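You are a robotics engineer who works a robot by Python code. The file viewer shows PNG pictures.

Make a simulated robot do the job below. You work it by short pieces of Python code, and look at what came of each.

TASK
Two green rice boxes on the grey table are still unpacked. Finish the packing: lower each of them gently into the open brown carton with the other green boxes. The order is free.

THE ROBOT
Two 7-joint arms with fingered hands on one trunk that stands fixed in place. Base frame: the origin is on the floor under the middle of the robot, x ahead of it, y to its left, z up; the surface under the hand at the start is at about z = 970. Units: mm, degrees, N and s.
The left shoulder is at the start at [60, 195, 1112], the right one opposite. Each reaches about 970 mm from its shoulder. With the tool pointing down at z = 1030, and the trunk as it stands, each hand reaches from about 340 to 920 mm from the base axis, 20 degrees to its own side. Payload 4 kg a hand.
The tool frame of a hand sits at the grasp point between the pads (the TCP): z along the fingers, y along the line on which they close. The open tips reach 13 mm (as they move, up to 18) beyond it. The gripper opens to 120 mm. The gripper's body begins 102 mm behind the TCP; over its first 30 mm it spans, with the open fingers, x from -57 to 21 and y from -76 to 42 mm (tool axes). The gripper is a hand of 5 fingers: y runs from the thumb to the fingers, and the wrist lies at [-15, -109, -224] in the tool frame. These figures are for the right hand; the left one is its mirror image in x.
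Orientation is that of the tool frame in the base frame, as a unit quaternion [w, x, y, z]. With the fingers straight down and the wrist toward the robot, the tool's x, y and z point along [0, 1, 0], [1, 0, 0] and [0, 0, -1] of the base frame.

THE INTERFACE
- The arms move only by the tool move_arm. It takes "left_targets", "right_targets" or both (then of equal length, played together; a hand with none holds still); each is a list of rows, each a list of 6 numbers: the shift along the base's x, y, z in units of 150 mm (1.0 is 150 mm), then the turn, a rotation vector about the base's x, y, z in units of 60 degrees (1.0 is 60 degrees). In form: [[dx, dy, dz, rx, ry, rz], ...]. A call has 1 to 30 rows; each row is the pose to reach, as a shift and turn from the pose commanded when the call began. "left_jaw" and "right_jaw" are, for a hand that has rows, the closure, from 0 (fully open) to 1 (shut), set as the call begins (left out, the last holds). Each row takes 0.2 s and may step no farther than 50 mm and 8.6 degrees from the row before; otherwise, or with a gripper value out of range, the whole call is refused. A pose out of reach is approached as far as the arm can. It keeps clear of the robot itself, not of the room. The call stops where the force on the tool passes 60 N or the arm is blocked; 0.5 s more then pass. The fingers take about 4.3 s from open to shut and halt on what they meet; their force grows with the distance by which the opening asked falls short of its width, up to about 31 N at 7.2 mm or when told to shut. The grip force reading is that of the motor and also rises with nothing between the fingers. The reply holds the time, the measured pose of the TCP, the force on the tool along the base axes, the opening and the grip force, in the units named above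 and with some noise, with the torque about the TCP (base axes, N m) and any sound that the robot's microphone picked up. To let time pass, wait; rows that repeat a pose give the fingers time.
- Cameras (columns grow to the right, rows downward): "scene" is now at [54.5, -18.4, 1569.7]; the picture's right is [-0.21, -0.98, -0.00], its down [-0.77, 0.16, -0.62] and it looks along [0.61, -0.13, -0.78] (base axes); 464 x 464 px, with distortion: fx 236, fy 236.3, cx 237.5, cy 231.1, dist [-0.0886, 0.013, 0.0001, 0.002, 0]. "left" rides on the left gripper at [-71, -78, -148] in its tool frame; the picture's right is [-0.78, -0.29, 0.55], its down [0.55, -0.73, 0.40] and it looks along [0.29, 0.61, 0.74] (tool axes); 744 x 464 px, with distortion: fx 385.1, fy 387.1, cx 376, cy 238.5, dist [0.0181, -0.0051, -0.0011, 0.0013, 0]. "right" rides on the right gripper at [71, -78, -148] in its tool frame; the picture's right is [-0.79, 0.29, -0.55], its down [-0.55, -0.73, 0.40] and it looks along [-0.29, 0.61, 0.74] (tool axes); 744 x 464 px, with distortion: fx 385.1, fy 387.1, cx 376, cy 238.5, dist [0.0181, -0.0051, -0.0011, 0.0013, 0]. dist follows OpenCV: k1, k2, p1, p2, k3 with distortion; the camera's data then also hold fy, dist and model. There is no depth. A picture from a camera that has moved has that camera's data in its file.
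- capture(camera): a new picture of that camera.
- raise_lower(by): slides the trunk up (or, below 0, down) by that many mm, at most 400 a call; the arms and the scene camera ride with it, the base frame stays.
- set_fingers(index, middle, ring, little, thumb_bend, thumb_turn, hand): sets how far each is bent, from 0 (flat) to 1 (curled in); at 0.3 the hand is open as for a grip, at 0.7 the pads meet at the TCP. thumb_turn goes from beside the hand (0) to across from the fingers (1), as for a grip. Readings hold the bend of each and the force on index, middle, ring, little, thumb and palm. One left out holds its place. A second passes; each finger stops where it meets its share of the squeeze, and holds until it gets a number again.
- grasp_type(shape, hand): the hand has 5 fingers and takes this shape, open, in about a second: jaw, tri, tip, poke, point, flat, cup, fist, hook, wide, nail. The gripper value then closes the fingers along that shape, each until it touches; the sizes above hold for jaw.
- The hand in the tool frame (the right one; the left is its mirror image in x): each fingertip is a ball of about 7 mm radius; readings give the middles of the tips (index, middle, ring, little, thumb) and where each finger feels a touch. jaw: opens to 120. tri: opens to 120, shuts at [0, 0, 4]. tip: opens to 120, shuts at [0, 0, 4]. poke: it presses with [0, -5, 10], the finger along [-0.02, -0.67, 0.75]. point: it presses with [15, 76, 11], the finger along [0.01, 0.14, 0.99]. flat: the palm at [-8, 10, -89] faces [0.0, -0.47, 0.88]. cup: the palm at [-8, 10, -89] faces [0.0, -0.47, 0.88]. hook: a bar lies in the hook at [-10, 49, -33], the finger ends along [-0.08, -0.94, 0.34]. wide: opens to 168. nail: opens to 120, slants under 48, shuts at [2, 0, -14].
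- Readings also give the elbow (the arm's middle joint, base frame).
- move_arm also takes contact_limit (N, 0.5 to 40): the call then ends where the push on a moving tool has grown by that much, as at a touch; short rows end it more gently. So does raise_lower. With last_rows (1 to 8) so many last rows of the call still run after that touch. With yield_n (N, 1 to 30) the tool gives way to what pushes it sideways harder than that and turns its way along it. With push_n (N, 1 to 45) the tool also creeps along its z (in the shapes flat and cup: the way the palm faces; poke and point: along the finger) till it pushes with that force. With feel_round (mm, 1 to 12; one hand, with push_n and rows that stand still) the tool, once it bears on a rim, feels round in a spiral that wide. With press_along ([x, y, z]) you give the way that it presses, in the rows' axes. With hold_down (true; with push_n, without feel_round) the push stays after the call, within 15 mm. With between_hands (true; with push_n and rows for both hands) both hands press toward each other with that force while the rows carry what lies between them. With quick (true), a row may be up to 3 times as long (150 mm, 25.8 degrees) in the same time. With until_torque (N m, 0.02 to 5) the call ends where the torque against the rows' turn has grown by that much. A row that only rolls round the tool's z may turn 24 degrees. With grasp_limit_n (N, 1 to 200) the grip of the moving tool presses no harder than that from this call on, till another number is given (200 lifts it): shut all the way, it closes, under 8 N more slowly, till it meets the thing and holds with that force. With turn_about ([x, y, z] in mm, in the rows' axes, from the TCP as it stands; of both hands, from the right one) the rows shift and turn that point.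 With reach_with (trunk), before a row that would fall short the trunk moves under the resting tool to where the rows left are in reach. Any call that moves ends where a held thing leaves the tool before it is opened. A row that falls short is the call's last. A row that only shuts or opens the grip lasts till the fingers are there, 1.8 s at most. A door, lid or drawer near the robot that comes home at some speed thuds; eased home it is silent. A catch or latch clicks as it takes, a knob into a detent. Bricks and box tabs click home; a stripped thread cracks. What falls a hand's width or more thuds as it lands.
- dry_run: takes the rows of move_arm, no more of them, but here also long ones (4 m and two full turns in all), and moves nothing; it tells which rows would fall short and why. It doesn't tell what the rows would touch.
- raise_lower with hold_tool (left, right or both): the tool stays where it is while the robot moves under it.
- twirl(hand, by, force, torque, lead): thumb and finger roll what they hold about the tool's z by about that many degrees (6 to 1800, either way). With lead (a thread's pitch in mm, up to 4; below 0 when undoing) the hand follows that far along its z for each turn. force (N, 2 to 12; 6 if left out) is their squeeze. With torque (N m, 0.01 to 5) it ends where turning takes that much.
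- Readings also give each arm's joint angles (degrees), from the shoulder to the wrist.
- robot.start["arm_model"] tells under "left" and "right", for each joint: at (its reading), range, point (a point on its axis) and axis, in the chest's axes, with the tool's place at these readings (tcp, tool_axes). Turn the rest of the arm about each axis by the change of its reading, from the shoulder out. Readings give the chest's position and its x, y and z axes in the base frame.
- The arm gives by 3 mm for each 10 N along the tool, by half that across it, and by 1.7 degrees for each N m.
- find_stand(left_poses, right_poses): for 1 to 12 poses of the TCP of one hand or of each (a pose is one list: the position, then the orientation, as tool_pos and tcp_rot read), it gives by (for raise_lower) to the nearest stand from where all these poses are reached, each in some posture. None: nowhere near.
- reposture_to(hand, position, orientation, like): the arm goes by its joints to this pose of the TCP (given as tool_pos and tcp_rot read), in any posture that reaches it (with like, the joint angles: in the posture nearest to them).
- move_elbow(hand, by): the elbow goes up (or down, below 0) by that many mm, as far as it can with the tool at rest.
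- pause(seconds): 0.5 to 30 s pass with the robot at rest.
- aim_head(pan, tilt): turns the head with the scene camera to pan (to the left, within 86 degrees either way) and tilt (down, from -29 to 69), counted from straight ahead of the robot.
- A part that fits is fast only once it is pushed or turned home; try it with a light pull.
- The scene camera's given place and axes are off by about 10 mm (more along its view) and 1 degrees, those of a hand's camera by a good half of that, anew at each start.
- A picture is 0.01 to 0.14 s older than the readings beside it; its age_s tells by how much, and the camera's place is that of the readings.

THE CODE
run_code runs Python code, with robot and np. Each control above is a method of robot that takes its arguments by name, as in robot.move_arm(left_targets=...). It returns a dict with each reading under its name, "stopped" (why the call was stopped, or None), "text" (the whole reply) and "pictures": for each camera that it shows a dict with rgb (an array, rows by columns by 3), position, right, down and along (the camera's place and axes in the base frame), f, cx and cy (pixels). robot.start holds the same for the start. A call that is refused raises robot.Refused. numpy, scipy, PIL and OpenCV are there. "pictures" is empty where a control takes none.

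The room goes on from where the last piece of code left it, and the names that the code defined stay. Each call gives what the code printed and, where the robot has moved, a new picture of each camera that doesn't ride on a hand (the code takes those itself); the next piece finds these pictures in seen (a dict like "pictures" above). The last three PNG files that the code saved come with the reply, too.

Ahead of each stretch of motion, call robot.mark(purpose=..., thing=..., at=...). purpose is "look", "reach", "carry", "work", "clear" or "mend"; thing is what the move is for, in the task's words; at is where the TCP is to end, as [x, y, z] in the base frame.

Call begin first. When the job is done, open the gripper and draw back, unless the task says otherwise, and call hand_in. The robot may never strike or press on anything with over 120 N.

Request:
begin()

```text
The code runs in /workdir/runs/start0.
time: 0.0
left_tool_pos: [483.0, 81.3, 1381.0]
left_tcp_rot: [0.0, 0.707, 0.708, -0.001]
left_ft_force: [0.2, -0.3, -0.1]
left_ft_torque: [-0.01, 0.03, 0.0]
left_finger_gap: 119.9
left_grasp_force: 0.1
left_shape: jaw
left_bend: [0.3, 0.3, 0.3, 0.3, 0.3, 0.97]
left_finger forces: [0.0, 0.1, 0.1, 0.0, 0.0, 0.0]
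left_fingertips: [[-6.8, 67.6, 5.6], [10.9, 67.3, 4.8], [27.8, 68.8, 0.5], [42.8, 69.4, -17.4], [0.9, -67.4, 1.4]]
left_joint angles: [-37.5, 1.8, 9.5, 89.0, -40.3, 77.3, 45.2]
left_elbow: [94.5, 283.3, 1451.7]
right_tool_pos: [444.5, -299.3, 1345.9]
right_tcp_rot: [-0.001, 0.707, 0.708, -0.001]
right_ft_force: [0.0, -0.1, 0.6]
right_ft_torque: [-0.01, -0.01, 0.01]
right_finger_gap: 119.6
right_grasp_force: 0.0
right_shape: jaw
right_bend: [0.3, 0.3, 0.3, 0.3, 0.3, 0.97]
right_finger forces: [0.1, 0.0, 0.0, 0.0, 0.0, 0.0]
right_fingertips: [[5.7, 68.0, 4.9], [-11.6, 67.7, 5.7], [-28.2, 68.1, 0.8], [-43.4, 69.3, -18.0], [0.1, -66.7, 1.9]]
right_joint angles: [15.0, -17.6, 25.4, 96.6, -17.1, 65.7, 7.3]
right_elbow: [-4.8, -281.0, 1447.8]
trunk travel left (down, up): [-534.0, 56.0]
chest position: [0.4, -0.8, 1115.6]
chest axes: [[1.0, 0.0, -0.0008], [0.0, 1.0, 0.0003], [0.0008, -0.0003, 1.0]]
head pan, tilt: [-12.1, 51.4]
at 0 s; pictures: scene
```

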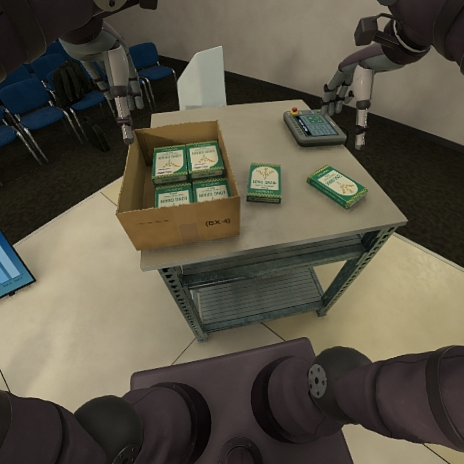

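```python
import cv2, json
from PIL import Image
print(robot.start.keys())
print(robot.start["arm_model"])
pics={}
for c in ["scene","left","right"]:
    r=robot.capture(camera=c)
    p=r["pictures"][c]; pics[c]=p
    print(c,{k:v for k,v in p.items() if k!="rgb"})
Image.fromarray(pics["scene"]["rgb"]).crop((100,80,420,290)).resize((1600,1050),Image.BICUBIC).save("s.png")
Image.fromarray(pics["left"]["rgb"]).resize((1488,928),Image.BICUBIC).save("l.png")
Image.fromarray(pics["right"]["rgb"]).resize((1488,928),Image.BICUBIC).save("r.png")
```

```text
dict_keys(['stopped', 'text', 'time', 'left_tool_pos', 'left_tcp_rot', 'left_ft_force', 'left_ft_torque', 'left_finger_gap', 'left_grasp_force', 'left_shape', 'left_bend', 'left_finger forces', 'left_fingertips', 'left_joint angles', 'left_elbow', 'right_tool_pos', 'right_tcp_rot', 'right_ft_force', 'right_ft_torque', 'right_finger_gap', 'right_grasp_force', 'right_shape', 'right_bend', 'right_finger forces', 'right_fingertips', 'right_joint angles', 'right_elbow', 'trunk travel left (down, up)', 'chest position', 'chest axes', 'head pan, tilt', 'pictures', 'arm_model'])
{'left': {'at': [-37.48, 1.83, 9.55, 88.98, -40.29, 77.29, 45.19], 'range': [[-129.0, 129.0], [-84.0, 118.0], [-147.0, 147.0], [2.0, 147.0], [-164.0, 164.0], [-115.0, 115.0], [-172.0, 172.0]], 'point': [[59.2, 138.0, -159.8], [59.1, 195.0, -3.7], [61.7, 229.3, 96.2], [93.5, 283.1, 337.7], [171.1, 217.5, 400.2], [371.7, 96.8, 485.3], [413.8, 96.8, 429.4]], 'axis': [[-0.0007, 0.3432, 0.9393], [0.6087, 0.7454, -0.2719], [-0.0246, -0.3248, -0.9455], [0.7318, 0.6384, -0.2384], [-0.6814, 0.6919, -0.2387], [0.5663, 0.705, 0.427], [-0.6023, 0.0003, 0.7983]], 'slides': [False, False, False, False, False, False, False], 'tcp': [480.4, 81.7, 261.7], 'tool_axes': [[0.0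, 1.0, -0.0005], [1.0, 0.0, 0.0006], [0.0006, -0.0005, -1.0]]}, 'right': {'at': [15.03, -17.62, 25.45, 96.59, -17.07, 65.66, 7.26], 'range': [[-129.0, 129.0], [-84.0, 118.0], [-147.0, 147.0], [2.0, 147.0], [-164.0, 164.0], [-115.0, 115.0], [-172.0, 172.0]], 'point': [[59.2, -137.3, -159.7], [59.1, -194.3, -3.6], [28.1, -221.0, 93.8], [-8.7, -280.0, 333.4], [94.2, -276.1, 393.7], [334.0, -312.8, 450.4], [376.2, -312.8, 394.6]], 'axis': [[0.0007, 0.3426, -0.9395], [0.259, 0.9074, 0.3311], [-0.2931, -0.2528, 0.9221], [-0.1616, 0.9637, 0.2128], [0.9698, 0.115, 0.2153], [-0.1007, 0.992, -0.0764], [0.6023, -0.0003, -0.7983]], 'slides': [False, False, False, False, False, False, False], 'tcp': [442.8, -297.9, 226.8], 'tool_axes': [[0.0002, 1.0, -0.0002], [1.0, -0.0002, 0.0006], [0.0006, -0.0002, -1.0]]}}
scene {'position': array([  54.5,  -18.4, 1569.7]), 'right': array([-2.104e-01, -9.776e-01, -2.000e-04]), 'down': array([-0.765 ,  0.1648, -0.6226]), 'along': array([ 0.6087, -0.1309, -0.7825]), 'f': 236.0, 'cx': 237.5, 'cy': 231.1, 'fy': 236.3, 'dist': array([-0.0886,  0.013 ,  0.0001,  0.002 ,  0.    ]), 'model': 'radial', 'age_s': 0.052}
left {'position': array([ 405.8,    9.1, 1528.4]), 'right': array([-0.291 , -0.7852, -0.5466]), 'down': array([-0.735 ,  0.5492, -0.3976]), 'along': array([ 0.6124,  0.2861, -0.737 ]), 'f': 385.1, 'cx': 376.0, 'cy': 238.5, 'fy': 387.1, 'dist': array([ 0.0181, -0.0051, -0.0011,  0.0013,  0.    ]), 'model': 'radial', 'age_s': 0.052}
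right {'position': array([ 368.2, -227.9, 1493.8]), 'right': array([ 0.292 , -0.7852,  0.546 ]), 'down': array([-0.7347, -0.5497, -0.3974]), 'along': array([ 0.6123, -0.2851, -0.7375]), 'f': 385.1, 'cx': 376.0, 'cy': 238.5, 'fy': 387.1, 'dist': array([ 0.0181, -0.0051, -0.0011,  0.0013,  0.    ]), 'model': 'radial', 'age_s': 0.046}
at 0 s; pictures: s.png, l.png, r.png
```

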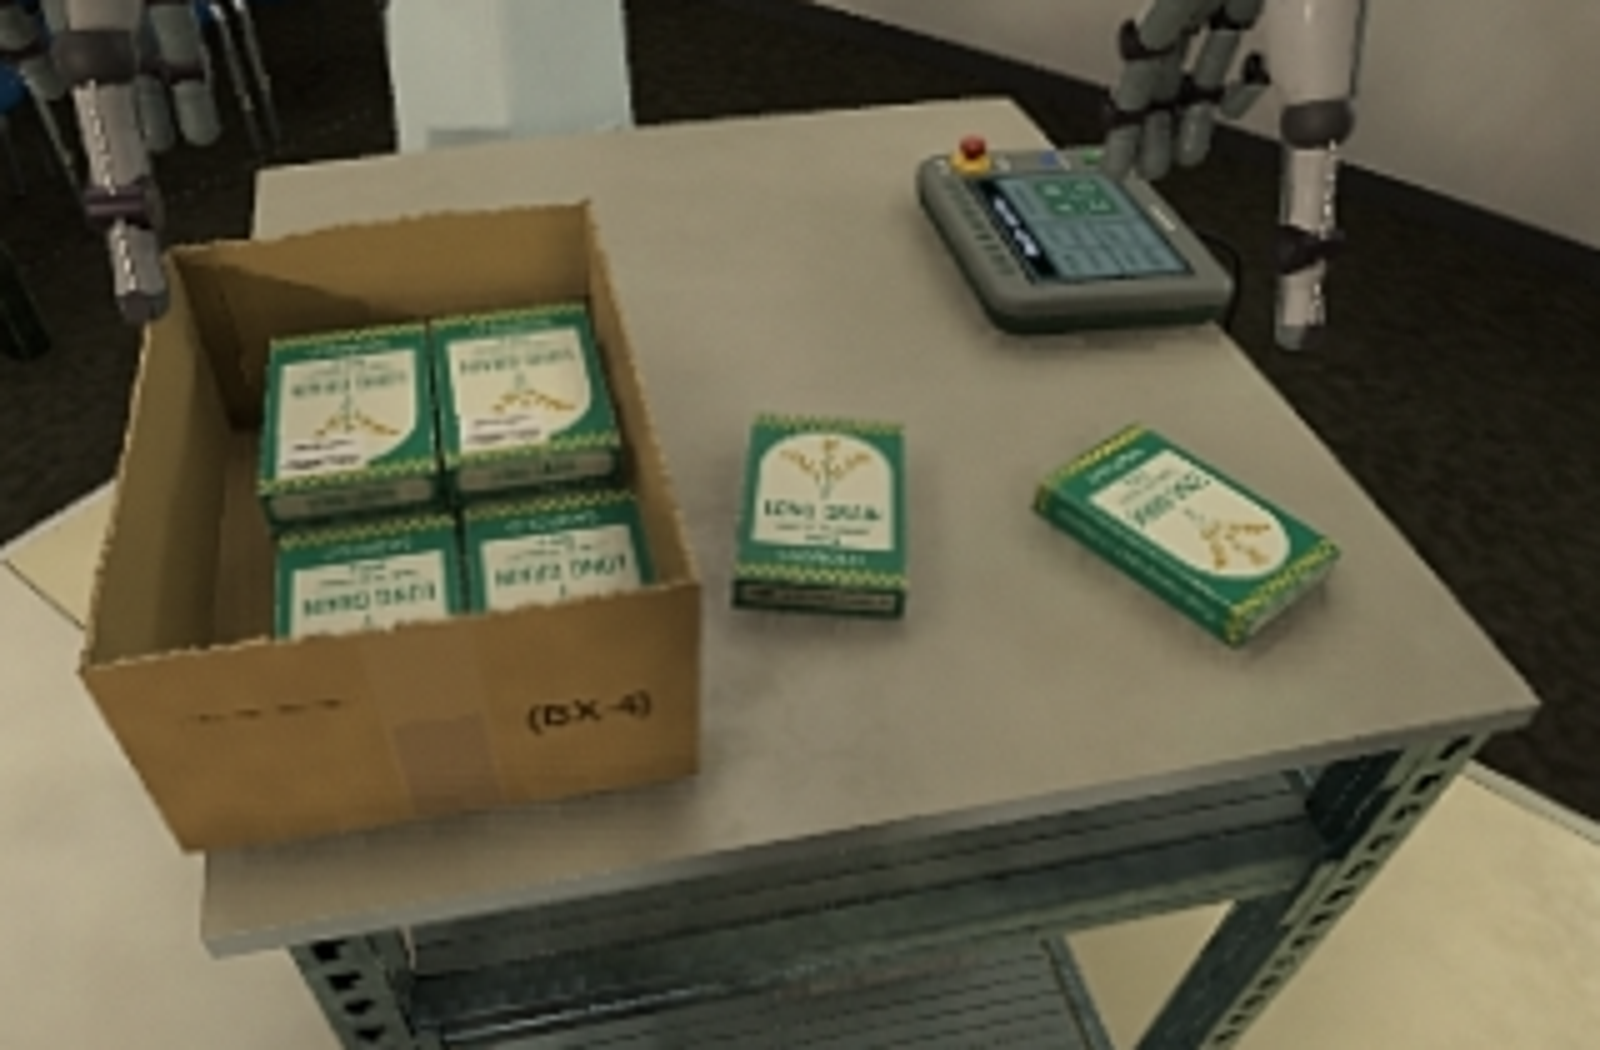

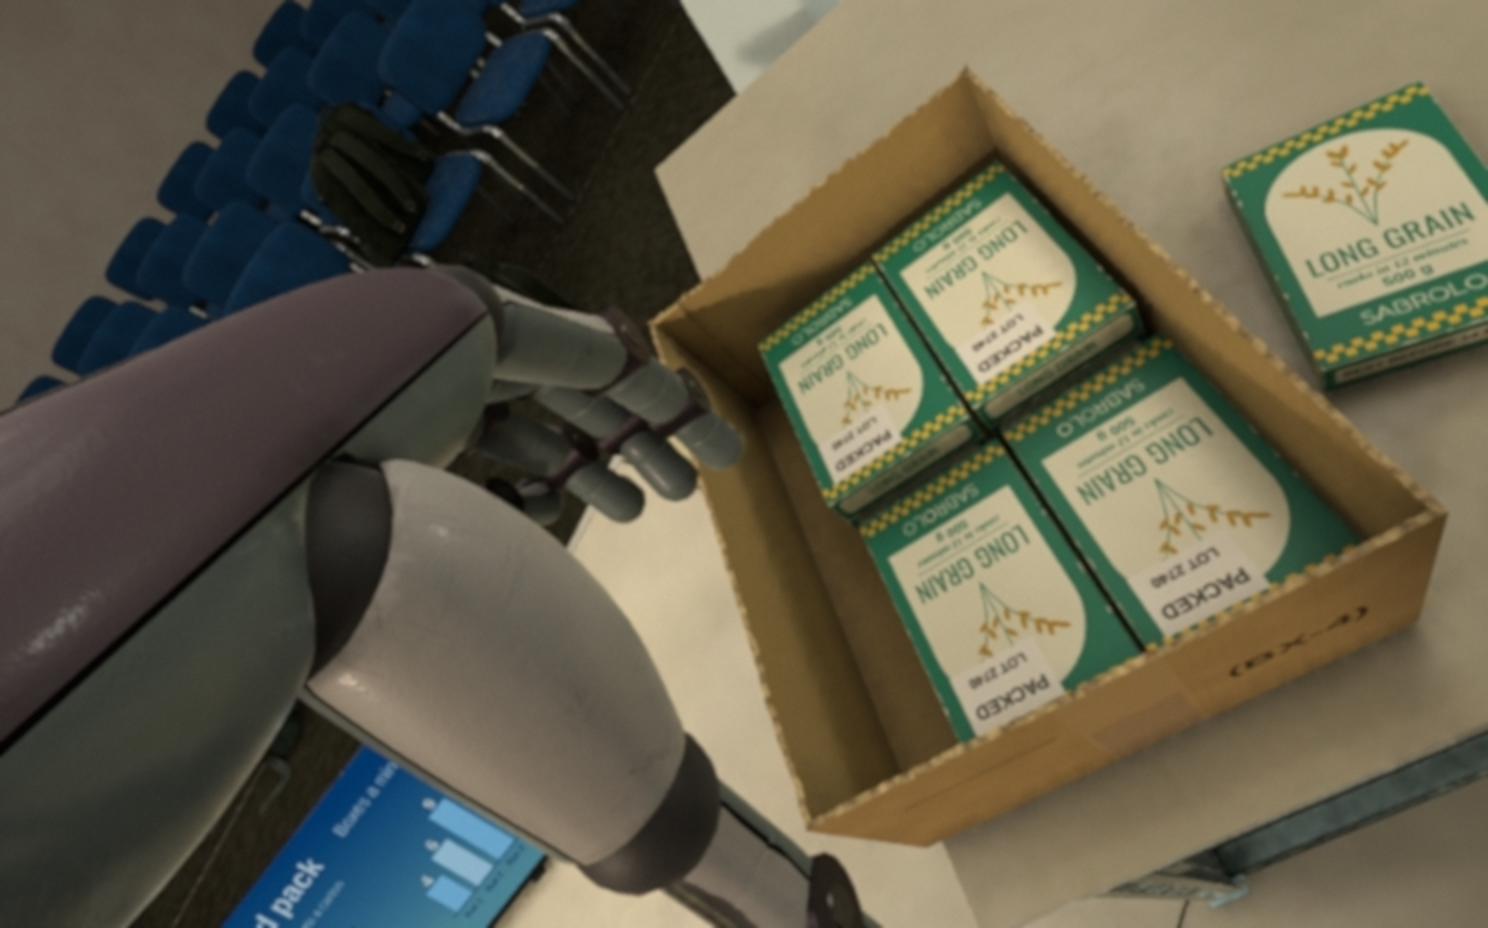

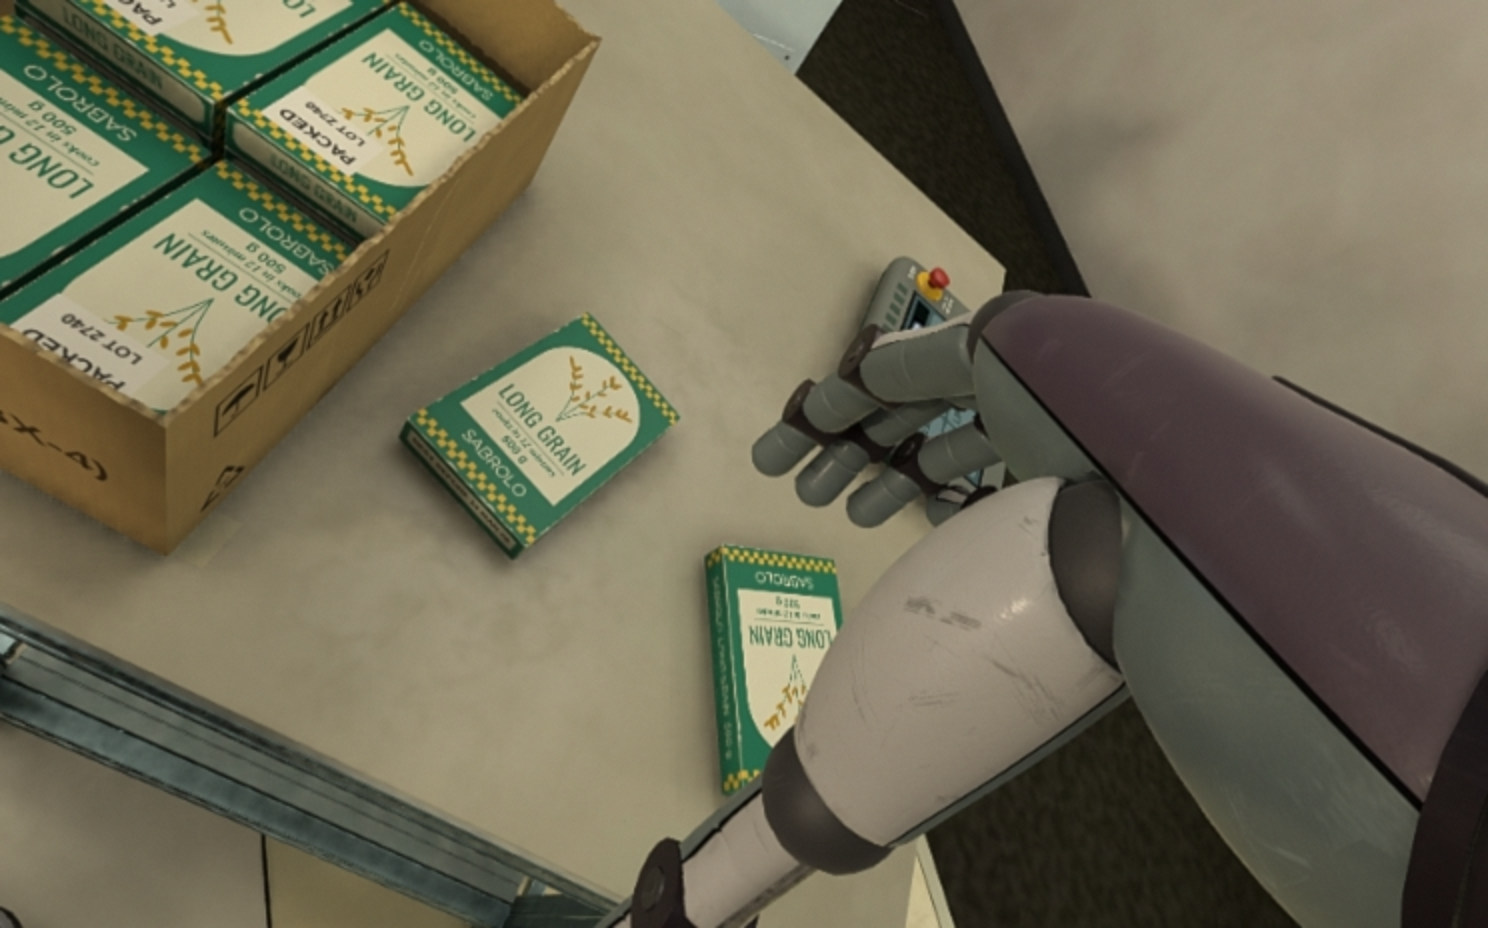

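```python
def avg(c,n=8):
    a=[robot.capture(camera=c)["pictures"][c] for i in range(n)]
    p=dict(a[0]); p["rgb"]=np.mean([q["rgb"].astype(float) for q in a],0).clip(0,255).astype(np.uint8)
    for k in ["position","right","down","along"]: p[k]=np.mean([q[k] for q in a],0)
    return p
P0={c:avg(c) for c in ["scene","left","right"]}
def K(p): return np.array([[p["f"],0,p["cx"]],[0,p["fy"],p["cy"]],[0,0,1]])
def Rc(p): return np.array([p["right"],p["down"],p["along"]])
def ray(p,uv):
    n=cv2.undistortPointsIter(np.array([[uv]],float),K(p),np.array(p["dist"]),None,None,(3,100,1e-9))[0,0]
    d=Rc(p).T@np.array([n[0],n[1],1]); return np.array(p["position"]),d/np.linalg.norm(d)
def onz(p,uv,z):
    o,d=ray(p,uv); return o+d*(z-o[2])/d[2]
def proj(p,X):
    X=np.atleast_2d(np.array(X,float)); Y=(X-p["position"])@Rc(p).T
    return cv2.projectPoints(Y,np.zeros(3),np.zeros(3),K(p),np.array(p["dist"]))[0][:,0]
def tri(obs):
    A=np.zeros((3,3));b=np.zeros(3)
    for p,uv in obs:
        o,d=ray(p,uv);M=np.eye(3)-np.outer(d,d);A+=M;b+=M@o
    X=np.linalg.solve(A,b)
    return X,[np.round(proj(p,X)[0]-uv,1) for p,uv in obs]
def crop(p,box,s,name,grid=20,gain=1.0,polys=None):
    x0,y0,x1,y1=box
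    im=cv2.resize(p["rgb"][y0:y1,x0:x1],None,fx=s,fy=s,interpolation=cv2.INTER_CUBIC)
    im=(255*((im/255.)**(1/gain))).astype(np.uint8).copy()
    if grid:
        for x in range((x0//grid+1)*grid,x1,grid):
            u=int((x-x0+.5)*s); cv2.putText(im,str(x),(u-12,12),0,.45,(255,0,0),1)
            for y in range((y0//grid+1)*grid,y1,grid):
                v=int((y-y0+.5)*s); cv2.circle(im,(u,v),1,(255,0,0),-1)
        for y in range((y0//grid+1)*grid,y1,grid):
            v=int((y-y0+.5)*s); cv2.putText(im,str(y),(0,v+4),0,.45,(255,0,0),1)
    for pl in (polys or []):
        uv=(proj(p,pl)-[x0,y0]+.5)*s
        cv2.polylines(im,[uv.round().astype(np.int32)],True,(255,0,255),1,cv2.LINE_AA)
    Image.fromarray(im).save(name)
crop(P0["scene"],(110,110,380,260),6,"s.png",gain=1.3)
crop(P0["left"],(310,20,744,440),3,"l.png",gain=1.3)
crop(P0["right"],(0,0,460,410),3,"r.png",gain=1.3)
```

```text
at 0 s; pictures: s.png, l.png, r.png
```

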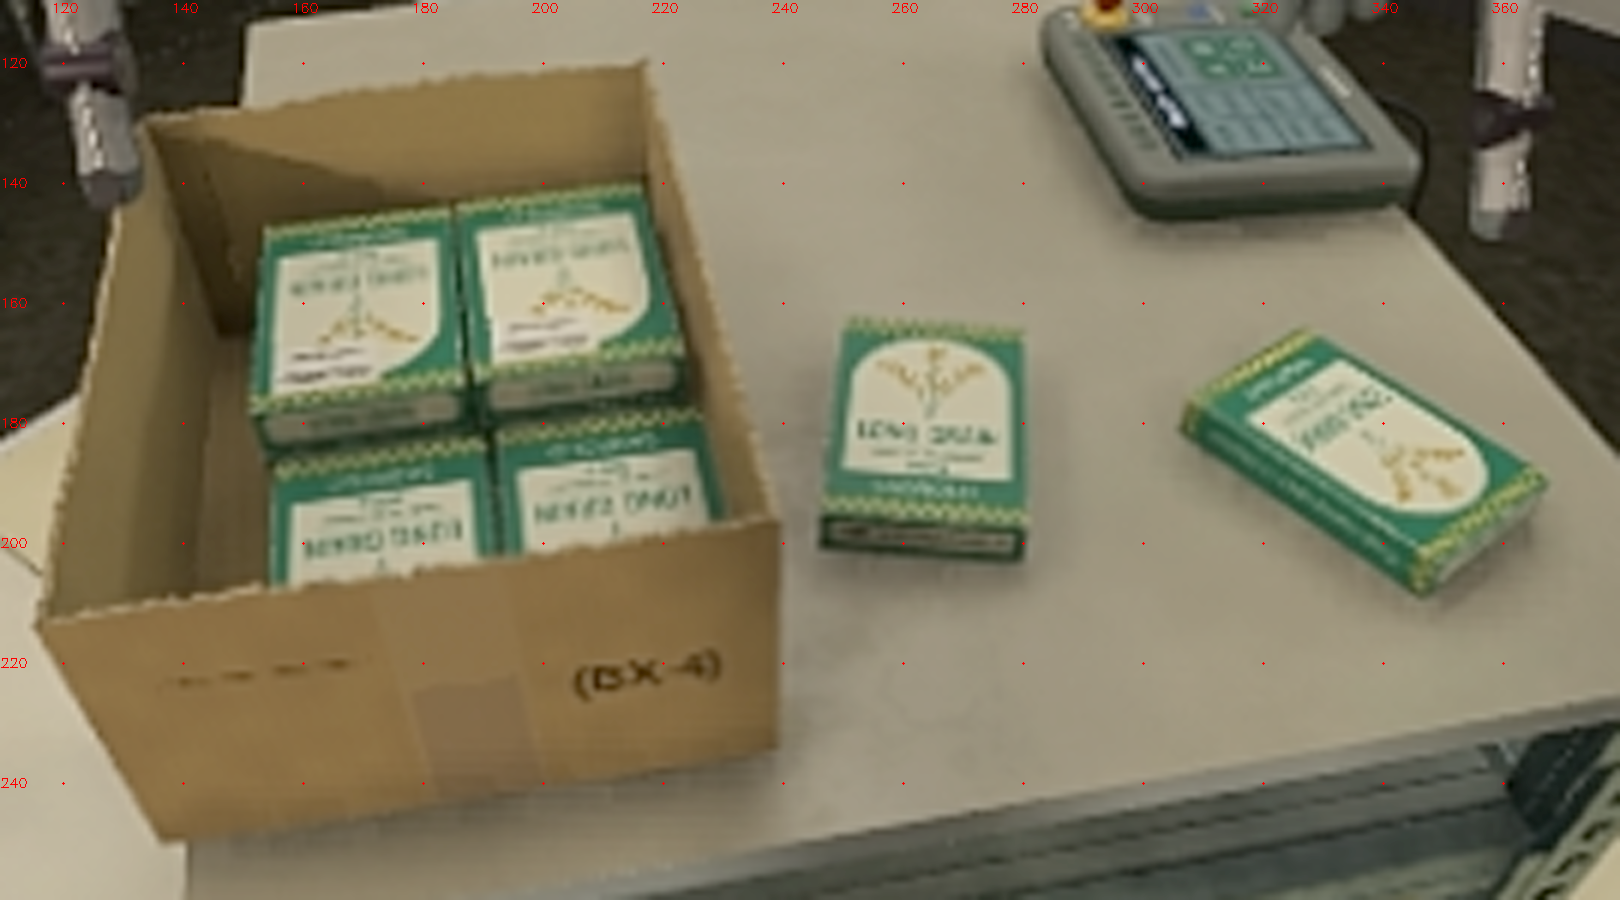

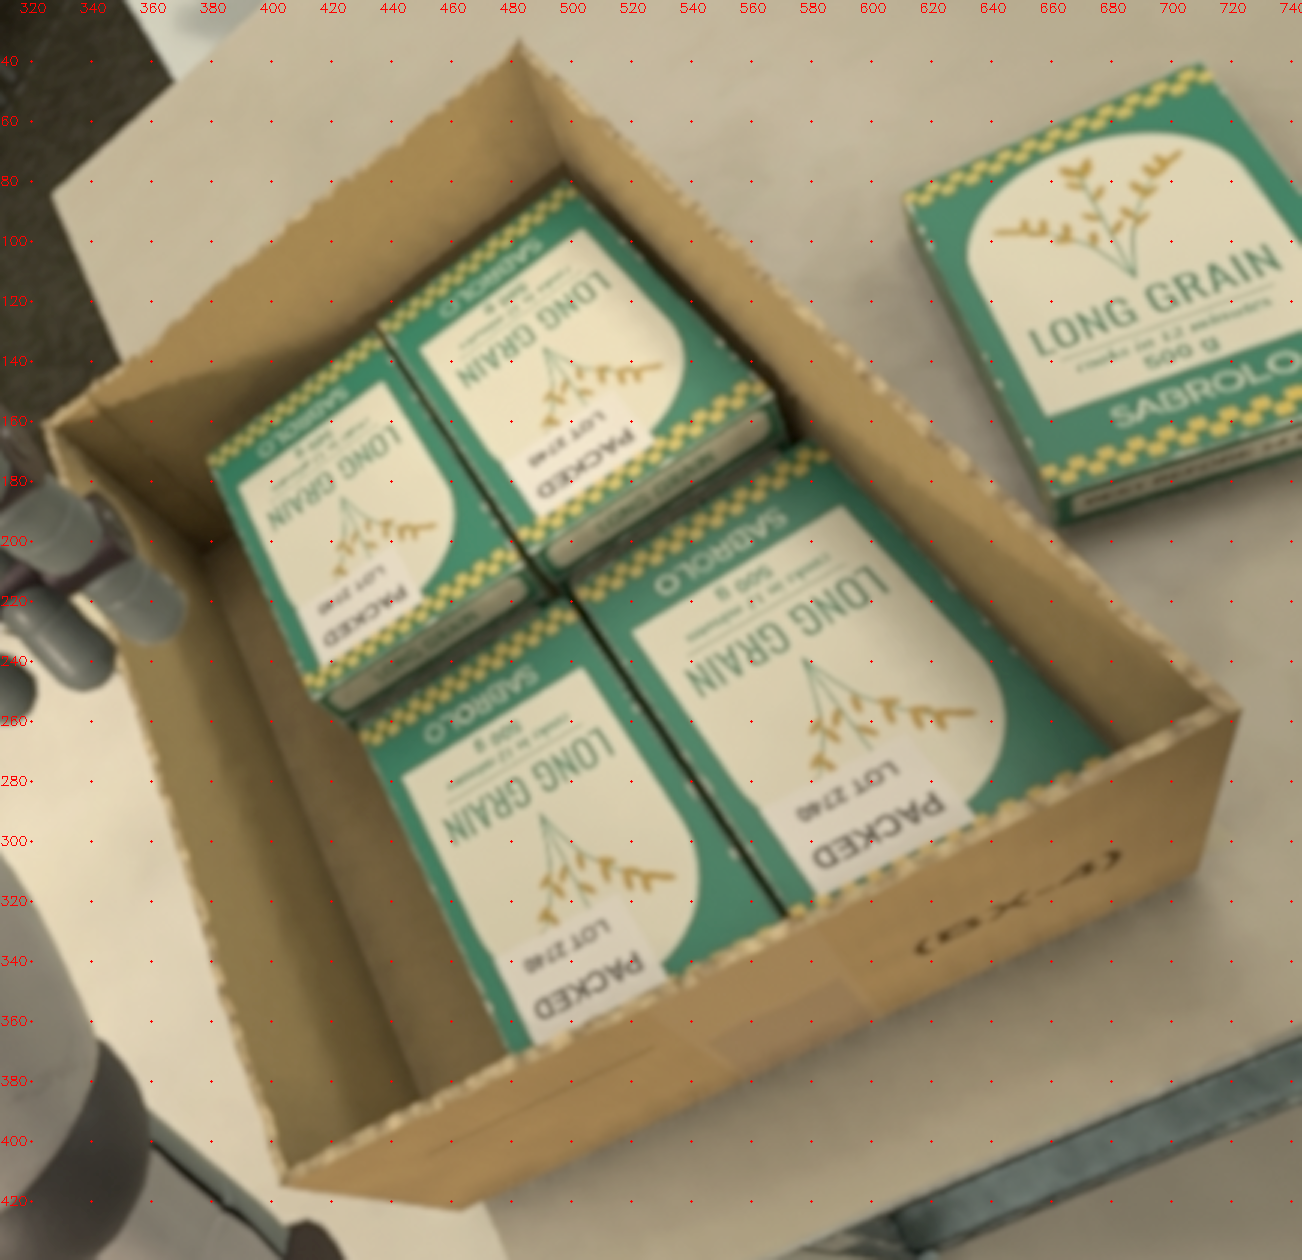

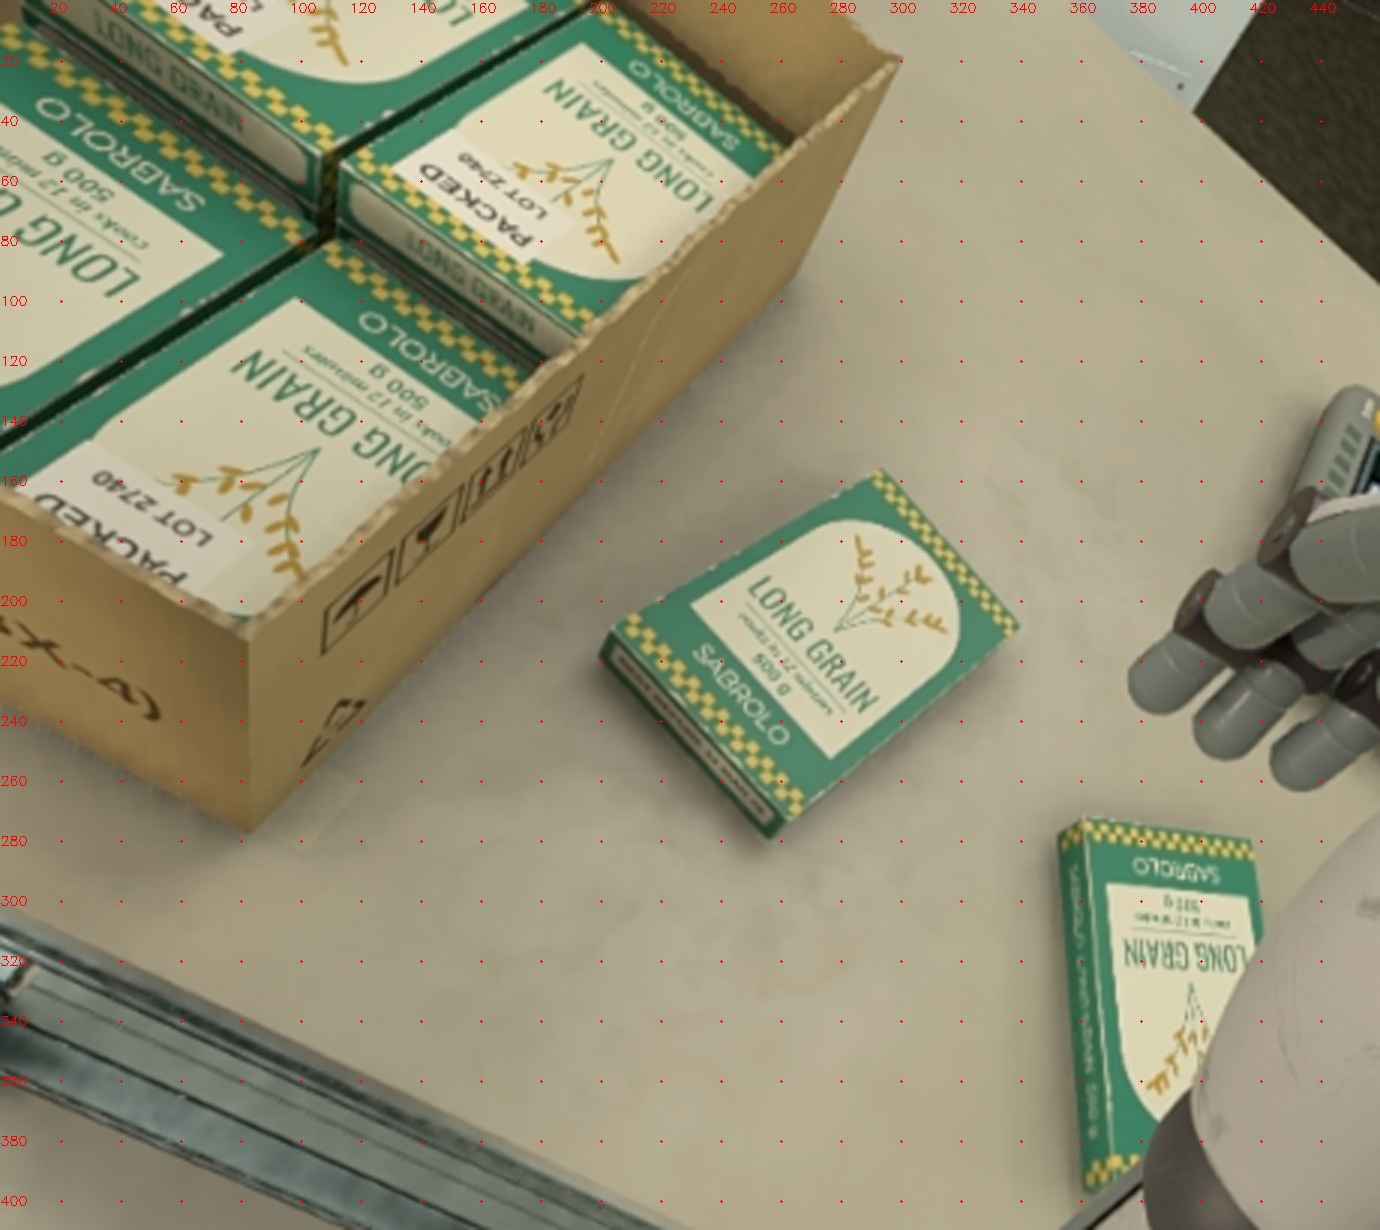

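```python
from scipy.optimize import least_squares
from scipy.spatial.transform import Rotation as Rot
S=lambda u,v:("scene",np.array([110+u/6-.5,110+v/6-.5]))
L=lambda u,v:("left",np.array([310+u/3-.5,20+v/3-.5]))
Rr=lambda u,v:("right",np.array([u/3-.5,v/3-.5]))
pts={
"rimFR":[S(648,60),L(520,38),Rr(902,57)],
"rimNR":[S(779,519),L(1241,708),Rr(248,637)],
"rimNL":[S(36,626),L(281,1184)],
"rimFL":[S(143,120),L(44,425)],
"botNR":[S(776,746),L(1197,868),Rr(250,833)],
"botNL":[S(162,842),L(461,1210)],
"A_FL":[S(843,317),L(903,195),Rr(879,468)],
"A_FR":[S(1027,329),L(1204,62),Rr(1021,627)],
"A_NL":[S(820,513),L(1052,494),Rr(610,631)],
"A_NR":[S(1029,527),Rr(786,821)],
"A_NLb":[S(819,549),L(1059,528),Rr(599,658)],
"A_NRb":[S(1024,562),Rr(769,840)],
"A_w1":[S(841,472),L(1047,416),Rr(691,604)],
"A_w2":[S(1009,482),Rr(831,758)],
"A_st":[S(930,416),L(1134,277),Rr(836,632)],
"B_FL":[S(1184,398),Rr(1083,817)],
"B_FR":[S(1306,329),Rr(1252,840)],
"B_NL":[S(1428,568),Rr(1118,1182)],
"B_NR":[S(1550,480)],
"B_FLb":[S(1181,432),Rr(1057,832)],
"B_NLb":[S(1419,598),Rr(1086,1192)],
"B_w1":[S(1247,414),Rr(1106,882)],
"B_w2":[S(1340,357),Rr(1246,897)],
"far_FR":[S(643,183),L(570,180)],
"far_FL":[S(265,229),L(207,461)],
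"far_NL":[S(251,416),L(311,701)],
"far_NR":[S(685,355),L(773,394)],
"farR_NL":[S(473,383),L(533,551),Rr(340,165)],
"farR_st":[S(563,268),L(545,345),Rr(611,157)],
"farR_w":[S(474,229),L(420,347),Rr(581,42)],
"nearR_w":[S(510,467),L(632,632),Rr(293,297)],
"nearL_w":[S(473,479),L(585,667),Rr(224,254)],
"nearR_st":[S(616,523),L(805,657),Rr(318,448)],
"near_FL":[S(272,462),L(355,730)],
"near_FR":[S(700,407),L(820,441)],
"nearR_FL":[S(496,431),L(570,589),Rr(322,245)],
}
names=[k for k in pts if len(pts[k])>1]
X0=[]
for k in names:
    X,e=tri([(P0[c],uv) for c,uv in pts[k]]);X0.append(X)
    print(k,X.round(),e)
cams=["scene","left","right"]
def adj(p,d):
    q=dict(p);R=Rot.from_rotvec(np.radians(d[3:])).as_matrix()
    q["position"]=p["position"]+d[:3]
    for k in ["right","down","along"]: q[k]=R@p[k]
    return q
sig={"scene":[8,8,8,.8,.8,.8],"left":[4,4,4,.45,.45,.45],"right":[4,4,4,.45,.45,.45]}
def res(x):
    Q={c:adj(P0[c],x[6*i:6*i+6]) for i,c in enumerate(cams)}
    X=x[18:].reshape(-1,3);r=[]
    for k,Xi in zip(names,X):
        for c,uv in pts[k]: r+=list((proj(Q[c],Xi)[0]-uv)/.5)
    for i,c in enumerate(cams): r+=list(x[6*i:6*i+6]/sig[c])
    return np.array(r)
so=least_squares(res,np.r_[np.zeros(18),np.ravel(X0)],loss="soft_l1",f_scale=2)
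print(so.x[:18].reshape(3,6).round(2),np.std(so.fun))
Q0={c:adj(P0[c],so.x[6*i:6*i+6]) for i,c in enumerate(cams)}
W=dict(zip(names,so.x[18:].reshape(-1,3)))
for k in W: print(k,W[k].round(1))
print(onz(Q0["scene"],pts["B_NR"][0][1],W["B_FL"][2]))
```

```text
rimFR [ 935. -124. 1138.] [array([-1.3,  1.5]), array([ 4. , -2.3]), array([ 2. , -3.6])]
rimNR [ 508. -117. 1135.] [array([-1.3,  0.4]), array([ 3.9, -2.9]), array([0.2, 0.7])]
rimNL [ 512.  204. 1138.] [array([-0.5, -0.1]), array([ 1. , -0.4])]
rimFL [ 908.  184. 1160.] [array([-0.9, -0.3]), array([ 1.9, -0.6])]
botNR [ 507. -117.  973.] [array([-0.9,  0.2]), array([ 2.2, -1.2]), array([0.4, 0.4])]
botNL [510. 203. 976.] [array([-0.3, -0. ]), array([ 0.6, -0.3])]
A_FL [ 819. -227. 1008.] [array([-1.6,  1. ]), array([ 4.9, -2. ]), array([ 1.9, -1.8])]
A_FR [ 785. -341. 1007.] [array([-2.4,  0.8]), array([ 6.4, -2.5]), array([ 2.9, -0.2])]
A_NL [ 650. -173.  999.] [array([-1.3,  0.5]), array([ 4.6, -0.7]), array([ 1.9, -1.4])]
A_NR [ 599. -283. 1018.] [array([-1.1, -0.6]), array([1.1, 3.1])]
A_NLb [ 648. -173.  971.] [array([-1.1,  0.4]), array([ 3.4, -1.1]), array([ 1.2, -0.5])]
A_NRb [ 601. -284.  988.] [array([-1.2, -0.6]), array([1.2, 3.3])]
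A_w1 [ 682. -193.  999.] [array([-1.3,  0.3]), array([ 3.5, -1.2]), array([ 1.4, -0.1])]
A_w2 [ 639. -285. 1016.] [array([-0.9, -0.5]), array([0.8, 2.4])]
A_st [ 714. -256. 1004.] [array([-1.8,  0.8]), array([ 5.7, -2.2]), array([ 2., -1.])]
B_FL [ 683. -410. 1024.] [array([-1.3, -0.5]), array([1.3, 3.1])]
B_FR [ 725. -507. 1032.] [array([-2.1, -0.5]), array([2.4, 4.3])]
B_NL [ 540. -509.  995.] [array([-1.9, -0.1]), array([2.7, 3.6])]
B_FLb [ 680. -410. 1000.] [array([-1.9, -0.7]), array([1.8, 4.4])]
B_NLb [ 534. -504.  978.] [array([-2.3, -0.2]), array([3.2, 4.5])]
B_w1 [ 650. -432. 1034.] [array([-2. , -0.6]), array([2.2, 4.4])]
B_w2 [ 689. -512. 1036.] [array([-2.2, -0.4]), array([2.7, 4.4])]
far_FR [ 910. -112. 1070.] [array([-1.3,  0.7]), array([ 2.6, -3.4])]
far_FL [ 881.  128. 1092.] [array([-1. , -0.1]), array([ 1.9, -1. ])]
far_NL [ 720.  136. 1073.] [array([-1. , -0.1]), array([ 2., -1.])]
far_NR [ 728. -109. 1064.] [array([-1.2,  0.6]), array([ 2.9, -3. ])]
farR_NL [ 728.   11. 1064.] [array([-0.4,  0.9]), array([ 2.4, -1. ]), array([ 0.3, -3.2])]
farR_st [ 821.  -50. 1070.] [array([-1. ,  0.9]), array([ 3.4, -1.1]), array([ 1.3, -2.9])]
farR_w [ 8.74e+02 -1.00e+00  1.07e+03] [array([-0.4,  1.4]), array([ 2.7, -1.3]), array([ 0.7, -4.8])]
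nearR_w [ 680.   -4. 1037.] [array([0.1, 1.2]), array([ 1.9, -1.5]), array([-0.7, -4. ])]
nearL_w [ 677.   20. 1037.] [array([-0.8,  0.8]), array([ 2.8, -1.8]), array([-0.2, -2.2])]
nearR_st [ 628.  -54. 1035.] [array([-0.9,  0.5]), array([ 2.9, -1.1]), array([ 0.7, -1.2])]
near_FL [ 709.  130. 1048.] [array([-0.7, -0. ]), array([ 1.4, -0.7])]
near_FR [ 711. -115. 1039.] [array([-1.1,  0.5]), array([ 2.5, -2.4])]
nearR_FL [ 712.    5. 1038.] [array([-1. ,  1.2]), array([ 4.8, -0.5]), array([ 1.7, -5.3])]
[[ 4.77 -1.04 -3.59  0.19  0.62  0.78]
 [ 2.96  1.67 -1.9   0.08  0.15  0.08]
 [-4.49 -1.4   2.9   0.   -0.34 -0.14]] 0.6773692211210177
rimFR [ 962.6 -120.3 1117.9]
rimNR [ 512.3 -114.2 1124.1]
rimNL [ 517.3  214.6 1121.7]
rimFL [ 966.7  209.5 1115.9]
botNR [ 510.9 -114.5  958.8]
botNL [515.  213.6 954.9]
A_FL [ 841.8 -228.5  981.4]
A_FR [ 804.7 -345.6  982. ]
A_NL [ 660.4 -171.1  978.6]
A_NR [ 616.8 -285.   988.8]
A_NLb [ 658.3 -172.   951.8]
A_NRb [ 618.5 -286.1  958.4]
A_w1 [ 693.3 -192.5  981.5]
A_w2 [ 662.  -288.8  982.4]
A_st [ 729.9 -257.9  979.9]
B_FL [ 715.5 -425.4  983.1]
B_FR [ 768.5 -534.   985.4]
B_NL [ 548.1 -515.7  977.9]
B_FLb [ 713.1 -423.8  958.7]
B_NLb [ 542.2 -510.3  959.8]
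B_w1 [ 677.6 -445.8  998.8]
B_w2 [ 722.  -533.4  996.9]
far_FR [ 930.2 -107.6 1047.6]
far_FL [ 922.8  144.4 1052.7]
far_NL [ 739.9  149.8 1044.9]
far_NR [ 738.6 -105.1 1047. ]
farR_NL [ 739.5   17.9 1047.3]
farR_st [ 839.4  -44.2 1051. ]
farR_w [ 896.1    6.3 1048.3]
nearR_w [ 691.     1.9 1017.9]
nearL_w [ 687.9   27.9 1019.7]
nearR_st [ 635.5  -48.8 1019.9]
near_FL [ 726.2  142.1 1020.4]
near_FR [ 719.7 -111.  1022.8]
nearR_FL [ 726.9   13.9 1016. ]
[ 600.5164315  -624.23324723  983.0562441 ]
at 0 s; pictures: none, as the robot has not moved
```

```python
def rect(cx,cy,yaw,l,w,z):
    c,s=np.cos(np.radians(yaw)),np.sin(np.radians(yaw));ex=np.array([c,s,0]);ey=np.array([-s,c,0]);C=np.array([cx,cy,z])
    return {"FL":C+ex*l/2+ey*w/2,"FR":C+ex*l/2-ey*w/2,"NR":C-ex*l/2-ey*w/2,"NL":C-ex*l/2+ey*w/2}
def model(m):
    zt,l,w,h,ax,ay,aa,bx,by,ba,cx,cy,ca,cl,cw,ch,zf=m[:17]
    M={}
    for n,(x,y,a) in {"A":(ax,ay,aa),"B":(bx,by,ba)}.items():
        for k,v in rect(x,y,a,l,w,zt+h).items(): M[n+"_"+k]=v
        for k,v in rect(x,y,a,l,w,zt).items(): M[n+"_"+k+"b"]=v
    for k,v in rect(cx,cy,ca,cl,cw,zt+ch).items(): M["rim"+k]=v
    for k,v in rect(cx,cy,ca,cl,cw,zt).items(): M["bot"+k]=v
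    return M
m0=np.array([970,178,120,28,715,-255,-17,620,-500,30,725,42,0,430,320,165,1065.])
M=model(m0)
free=[k for k in pts if k not in M]
def zof(k,m):
    return m[0]+m[3] if k[0] in "AB" else (m[16] if k.startswith("far") else m[16]-m[3])
def res2(x,zs=5):
    Q={c:adj(P0[c],x[6*i:6*i+6]) for i,c in enumerate(cams)}
    m=x[18:35];M=model(m)
    for k,xy in zip(free,x[35:].reshape(-1,2)): M[k]=np.r_[xy,zof(k,m)]
    r=[]
    for k in pts:
        for c,uv in pts[k]: r+=list((proj(Q[c],M[k])[0]-uv)/.6)
    for i,c in enumerate(cams): r+=list(x[6*i:6*i+6]/sig[c])
    r.append((m[0]-970)/zs)
    res2.M=M;res2.Q=Q
    return np.array(r)
for zs in [100,5]:
    so=least_squares(res2,np.r_[np.zeros(18),m0,np.ravel([W[k][:2] for k in free])],loss="soft_l1",f_scale=2,args=(zs,))
    res2(so.x,zs);print(so.x[:18].reshape(3,6).round(2),np.std(so.fun));print(so.x[18:35].round(1))
    print(np.sqrt(np.diag(np.linalg.inv(so.jac.T@so.jac)))[18:35].round(1))
M=res2.M;Q0=res2.Q;m1=so.x[18:35].copy();x1=so.x.copy()
for k in M: print(k,M[k].round(1))
```

```text
[[ 4.84 -2.11 -5.58  0.45  0.24  0.76]
 [ 2.43  2.14 -2.24  0.21 -0.29 -0.03]
 [-3.87 -1.57  3.89  0.14 -0.6  -0.07]] 0.7616731086373133
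[ 9.5610e+02  1.9210e+02  1.2180e+02  2.8900e+01  7.3380e+02 -2.5650e+02
 -1.7600e+01  6.6090e+02 -5.2210e+02  2.6700e+01  7.3990e+02  4.7800e+01
 -8.0000e-01  4.4560e+02  3.2790e+02  1.6840e+02  1.0521e+03]
[10.8  3.6  2.3  0.9  7.9  4.6  0.3  7.   8.7  0.4  7.9  4.5  0.3  8.3
  6.   3.4  9.3]
[[10.14 -3.43 -5.83  0.45  0.21  0.75]
 [ 1.5   0.28 -1.47  0.2  -0.29 -0.04]
 [-4.06  0.56  5.16  0.17 -0.61 -0.06]] 0.7664331720715544
[ 9.6750e+02  1.8850e+02  1.1950e+02  2.8400e+01  7.2680e+02 -2.5350e+02
 -1.7600e+01  6.5520e+02 -5.1410e+02  2.6700e+01  7.3290e+02  4.5100e+01
 -8.0000e-01  4.3740e+02  3.2180e+02  1.6510e+02  1.0618e+03]
[4.7 2.  1.3 0.8 5.  3.8 0.3 4.9 5.4 0.4 5.1 3.7 0.3 4.6 3.2 1.9 4.3]
A_FL [ 834.7 -225.1  995.9]
A_FR [ 798.5 -339.   995.9]
A_NR [ 618.8 -281.9  995.9]
A_NL [ 655.  -168.   995.9]
A_FLb [ 834.7 -225.1  967.5]
A_FRb [ 798.5 -339.   967.5]
A_NRb [ 618.8 -281.9  967.5]
A_NLb [ 655.  -168.   967.5]
B_FL [ 712.5 -418.3  995.9]
B_FR [ 766.3 -525.1  995.9]
B_NR [ 597.9 -609.9  995.9]
B_NL [ 544.1 -503.1  995.9]
B_FLb [ 712.5 -418.3  967.5]
B_FRb [ 766.3 -525.1  967.5]
B_NRb [ 597.9 -609.9  967.5]
B_NLb [ 544.1 -503.1  967.5]
rimFL [ 953.9  202.8 1132.6]
rimFR [ 949.3 -118.9 1132.6]
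rimNR [ 511.9 -112.7 1132.6]
rimNL [ 516.5  209.1 1132.6]
botFL [953.9 202.8 967.5]
botFR [ 949.3 -118.9  967.5]
botNR [ 511.9 -112.7  967.5]
botNL [516.5 209.1 967.5]
A_w1 [ 689.2 -189.1  995.9]
A_w2 [ 658.9 -283.7  995.9]
A_st [ 724.  -252.6  995.9]
B_w1 [ 684.9 -444.9  995.9]
B_w2 [ 728.5 -532.1  995.9]
far_FR [ 921.1 -106.6 1061.8]
far_FL [ 920.8  141.7 1061.8]
far_NL [ 732.7  144.8 1061.8]
far_NR [ 732.1 -103.3 1061.8]
farR_NL [ 733.6   16.4 1061.8]
farR_st [ 834.9  -43.7 1061.8]
farR_w [ 888.6    5.6 1061.8]
nearR_w [6.8590e+02 7.0000e-01 1.0334e+03]
nearL_w [ 683.9   26.7 1033.4]
nearR_st [ 632.6  -48.5 1033.4]
near_FL [ 722.6  138.5 1033.4]
near_FR [ 716.9 -110.  1033.4]
nearR_FL [ 720.1   12.  1033.4]
at 0 s; pictures: none, as the robot has not moved
```

```python
R0=np.array([[0,1,0],[1,0,0],[0,0,-1.]])
def Ryaw(y): return Rot.from_euler("z",y,degrees=True)*Rot.from_matrix(R0)
def q2R(q): return Rot.from_quat([q[1],q[2],q[3],q[0]])
def R2q(R): q=R.as_quat(); return [q[3],q[0],q[1],q[2]]
cmd={h:[np.array(robot.start[h+"_tool_pos"],float),Ryaw(0)] for h in ["left","right"]}
def rows_of(h,poses):
    p0,r0=cmd[h]
    return [list(map(float,np.r_[(np.array(p)-p0)/150,np.degrees((r*r0.inv()).as_rotvec())/60])) for p,r in poses]
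seq=[((657,-512,1090),-63.3),((657,-512,985),-63.3),((657,-512,1100),-63.3),((640,-330,1190),10),((622,-27,1190),89.2),((622,-27,1050),89.2),((622,-27,1180),89.2),
((722,-252,1170),72.4),((722,-252,985),72.4),((722,-252,1170),72.4),((622,-40,1180),89.2),((622,110,1130),89.2),((622,110,1050),89.2),((622,100,1150),89.2),((520,-200,1250),60)]
r=robot.dry_run(right_targets=rows_of("right",[(p,Ryaw(y)) for p,y in seq]))
print(r["text"])
r=robot.dry_run(right_targets=rows_of("right",[((655,-514,1090),Ryaw(116.7)),((655,-514,985),Ryaw(116.7))]))
print(r["text"])
r=robot.capture(camera="right");print(r.keys());print(r["text"])
Image.fromarray(P0["scene"]["rgb"]).resize((1392,1392),Image.BICUBIC).save("s.png")
```

```text
every row is in reach
right fingertips at the last pose, as now bent (base frame): [[548.0, -138.0, 1244.0], [562.0, -146.0, 1244.0], [578.0, -154.0, 1249.0], [591.0, -161.0, 1267.0], [486.0, -257.0, 1247.0]]
right hand would fall short: row 1, 2 (row 1: joint 6 at its end (1 is at the shoulder); short by 102.0 mm and 30.0 degrees; no clear posture reaches the last pose from here; it does with the tool turned by [-9.0, -28.0, 0.0] degrees about the base axes; with reach_with the robot looks for a place from which the rows are in reach)
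right fingertips at the last pose, as now bent (base frame): [[619.0, -456.0, 979.0], [634.0, -448.0, 979.0], [649.0, -440.0, 984.0], [662.0, -432.0, 1002.0], [684.0, -573.0, 982.0]]
dict_keys(['stopped', 'text', 'taken', 'pictures'])
taken
at 0 s; pictures: scene, s.png
```

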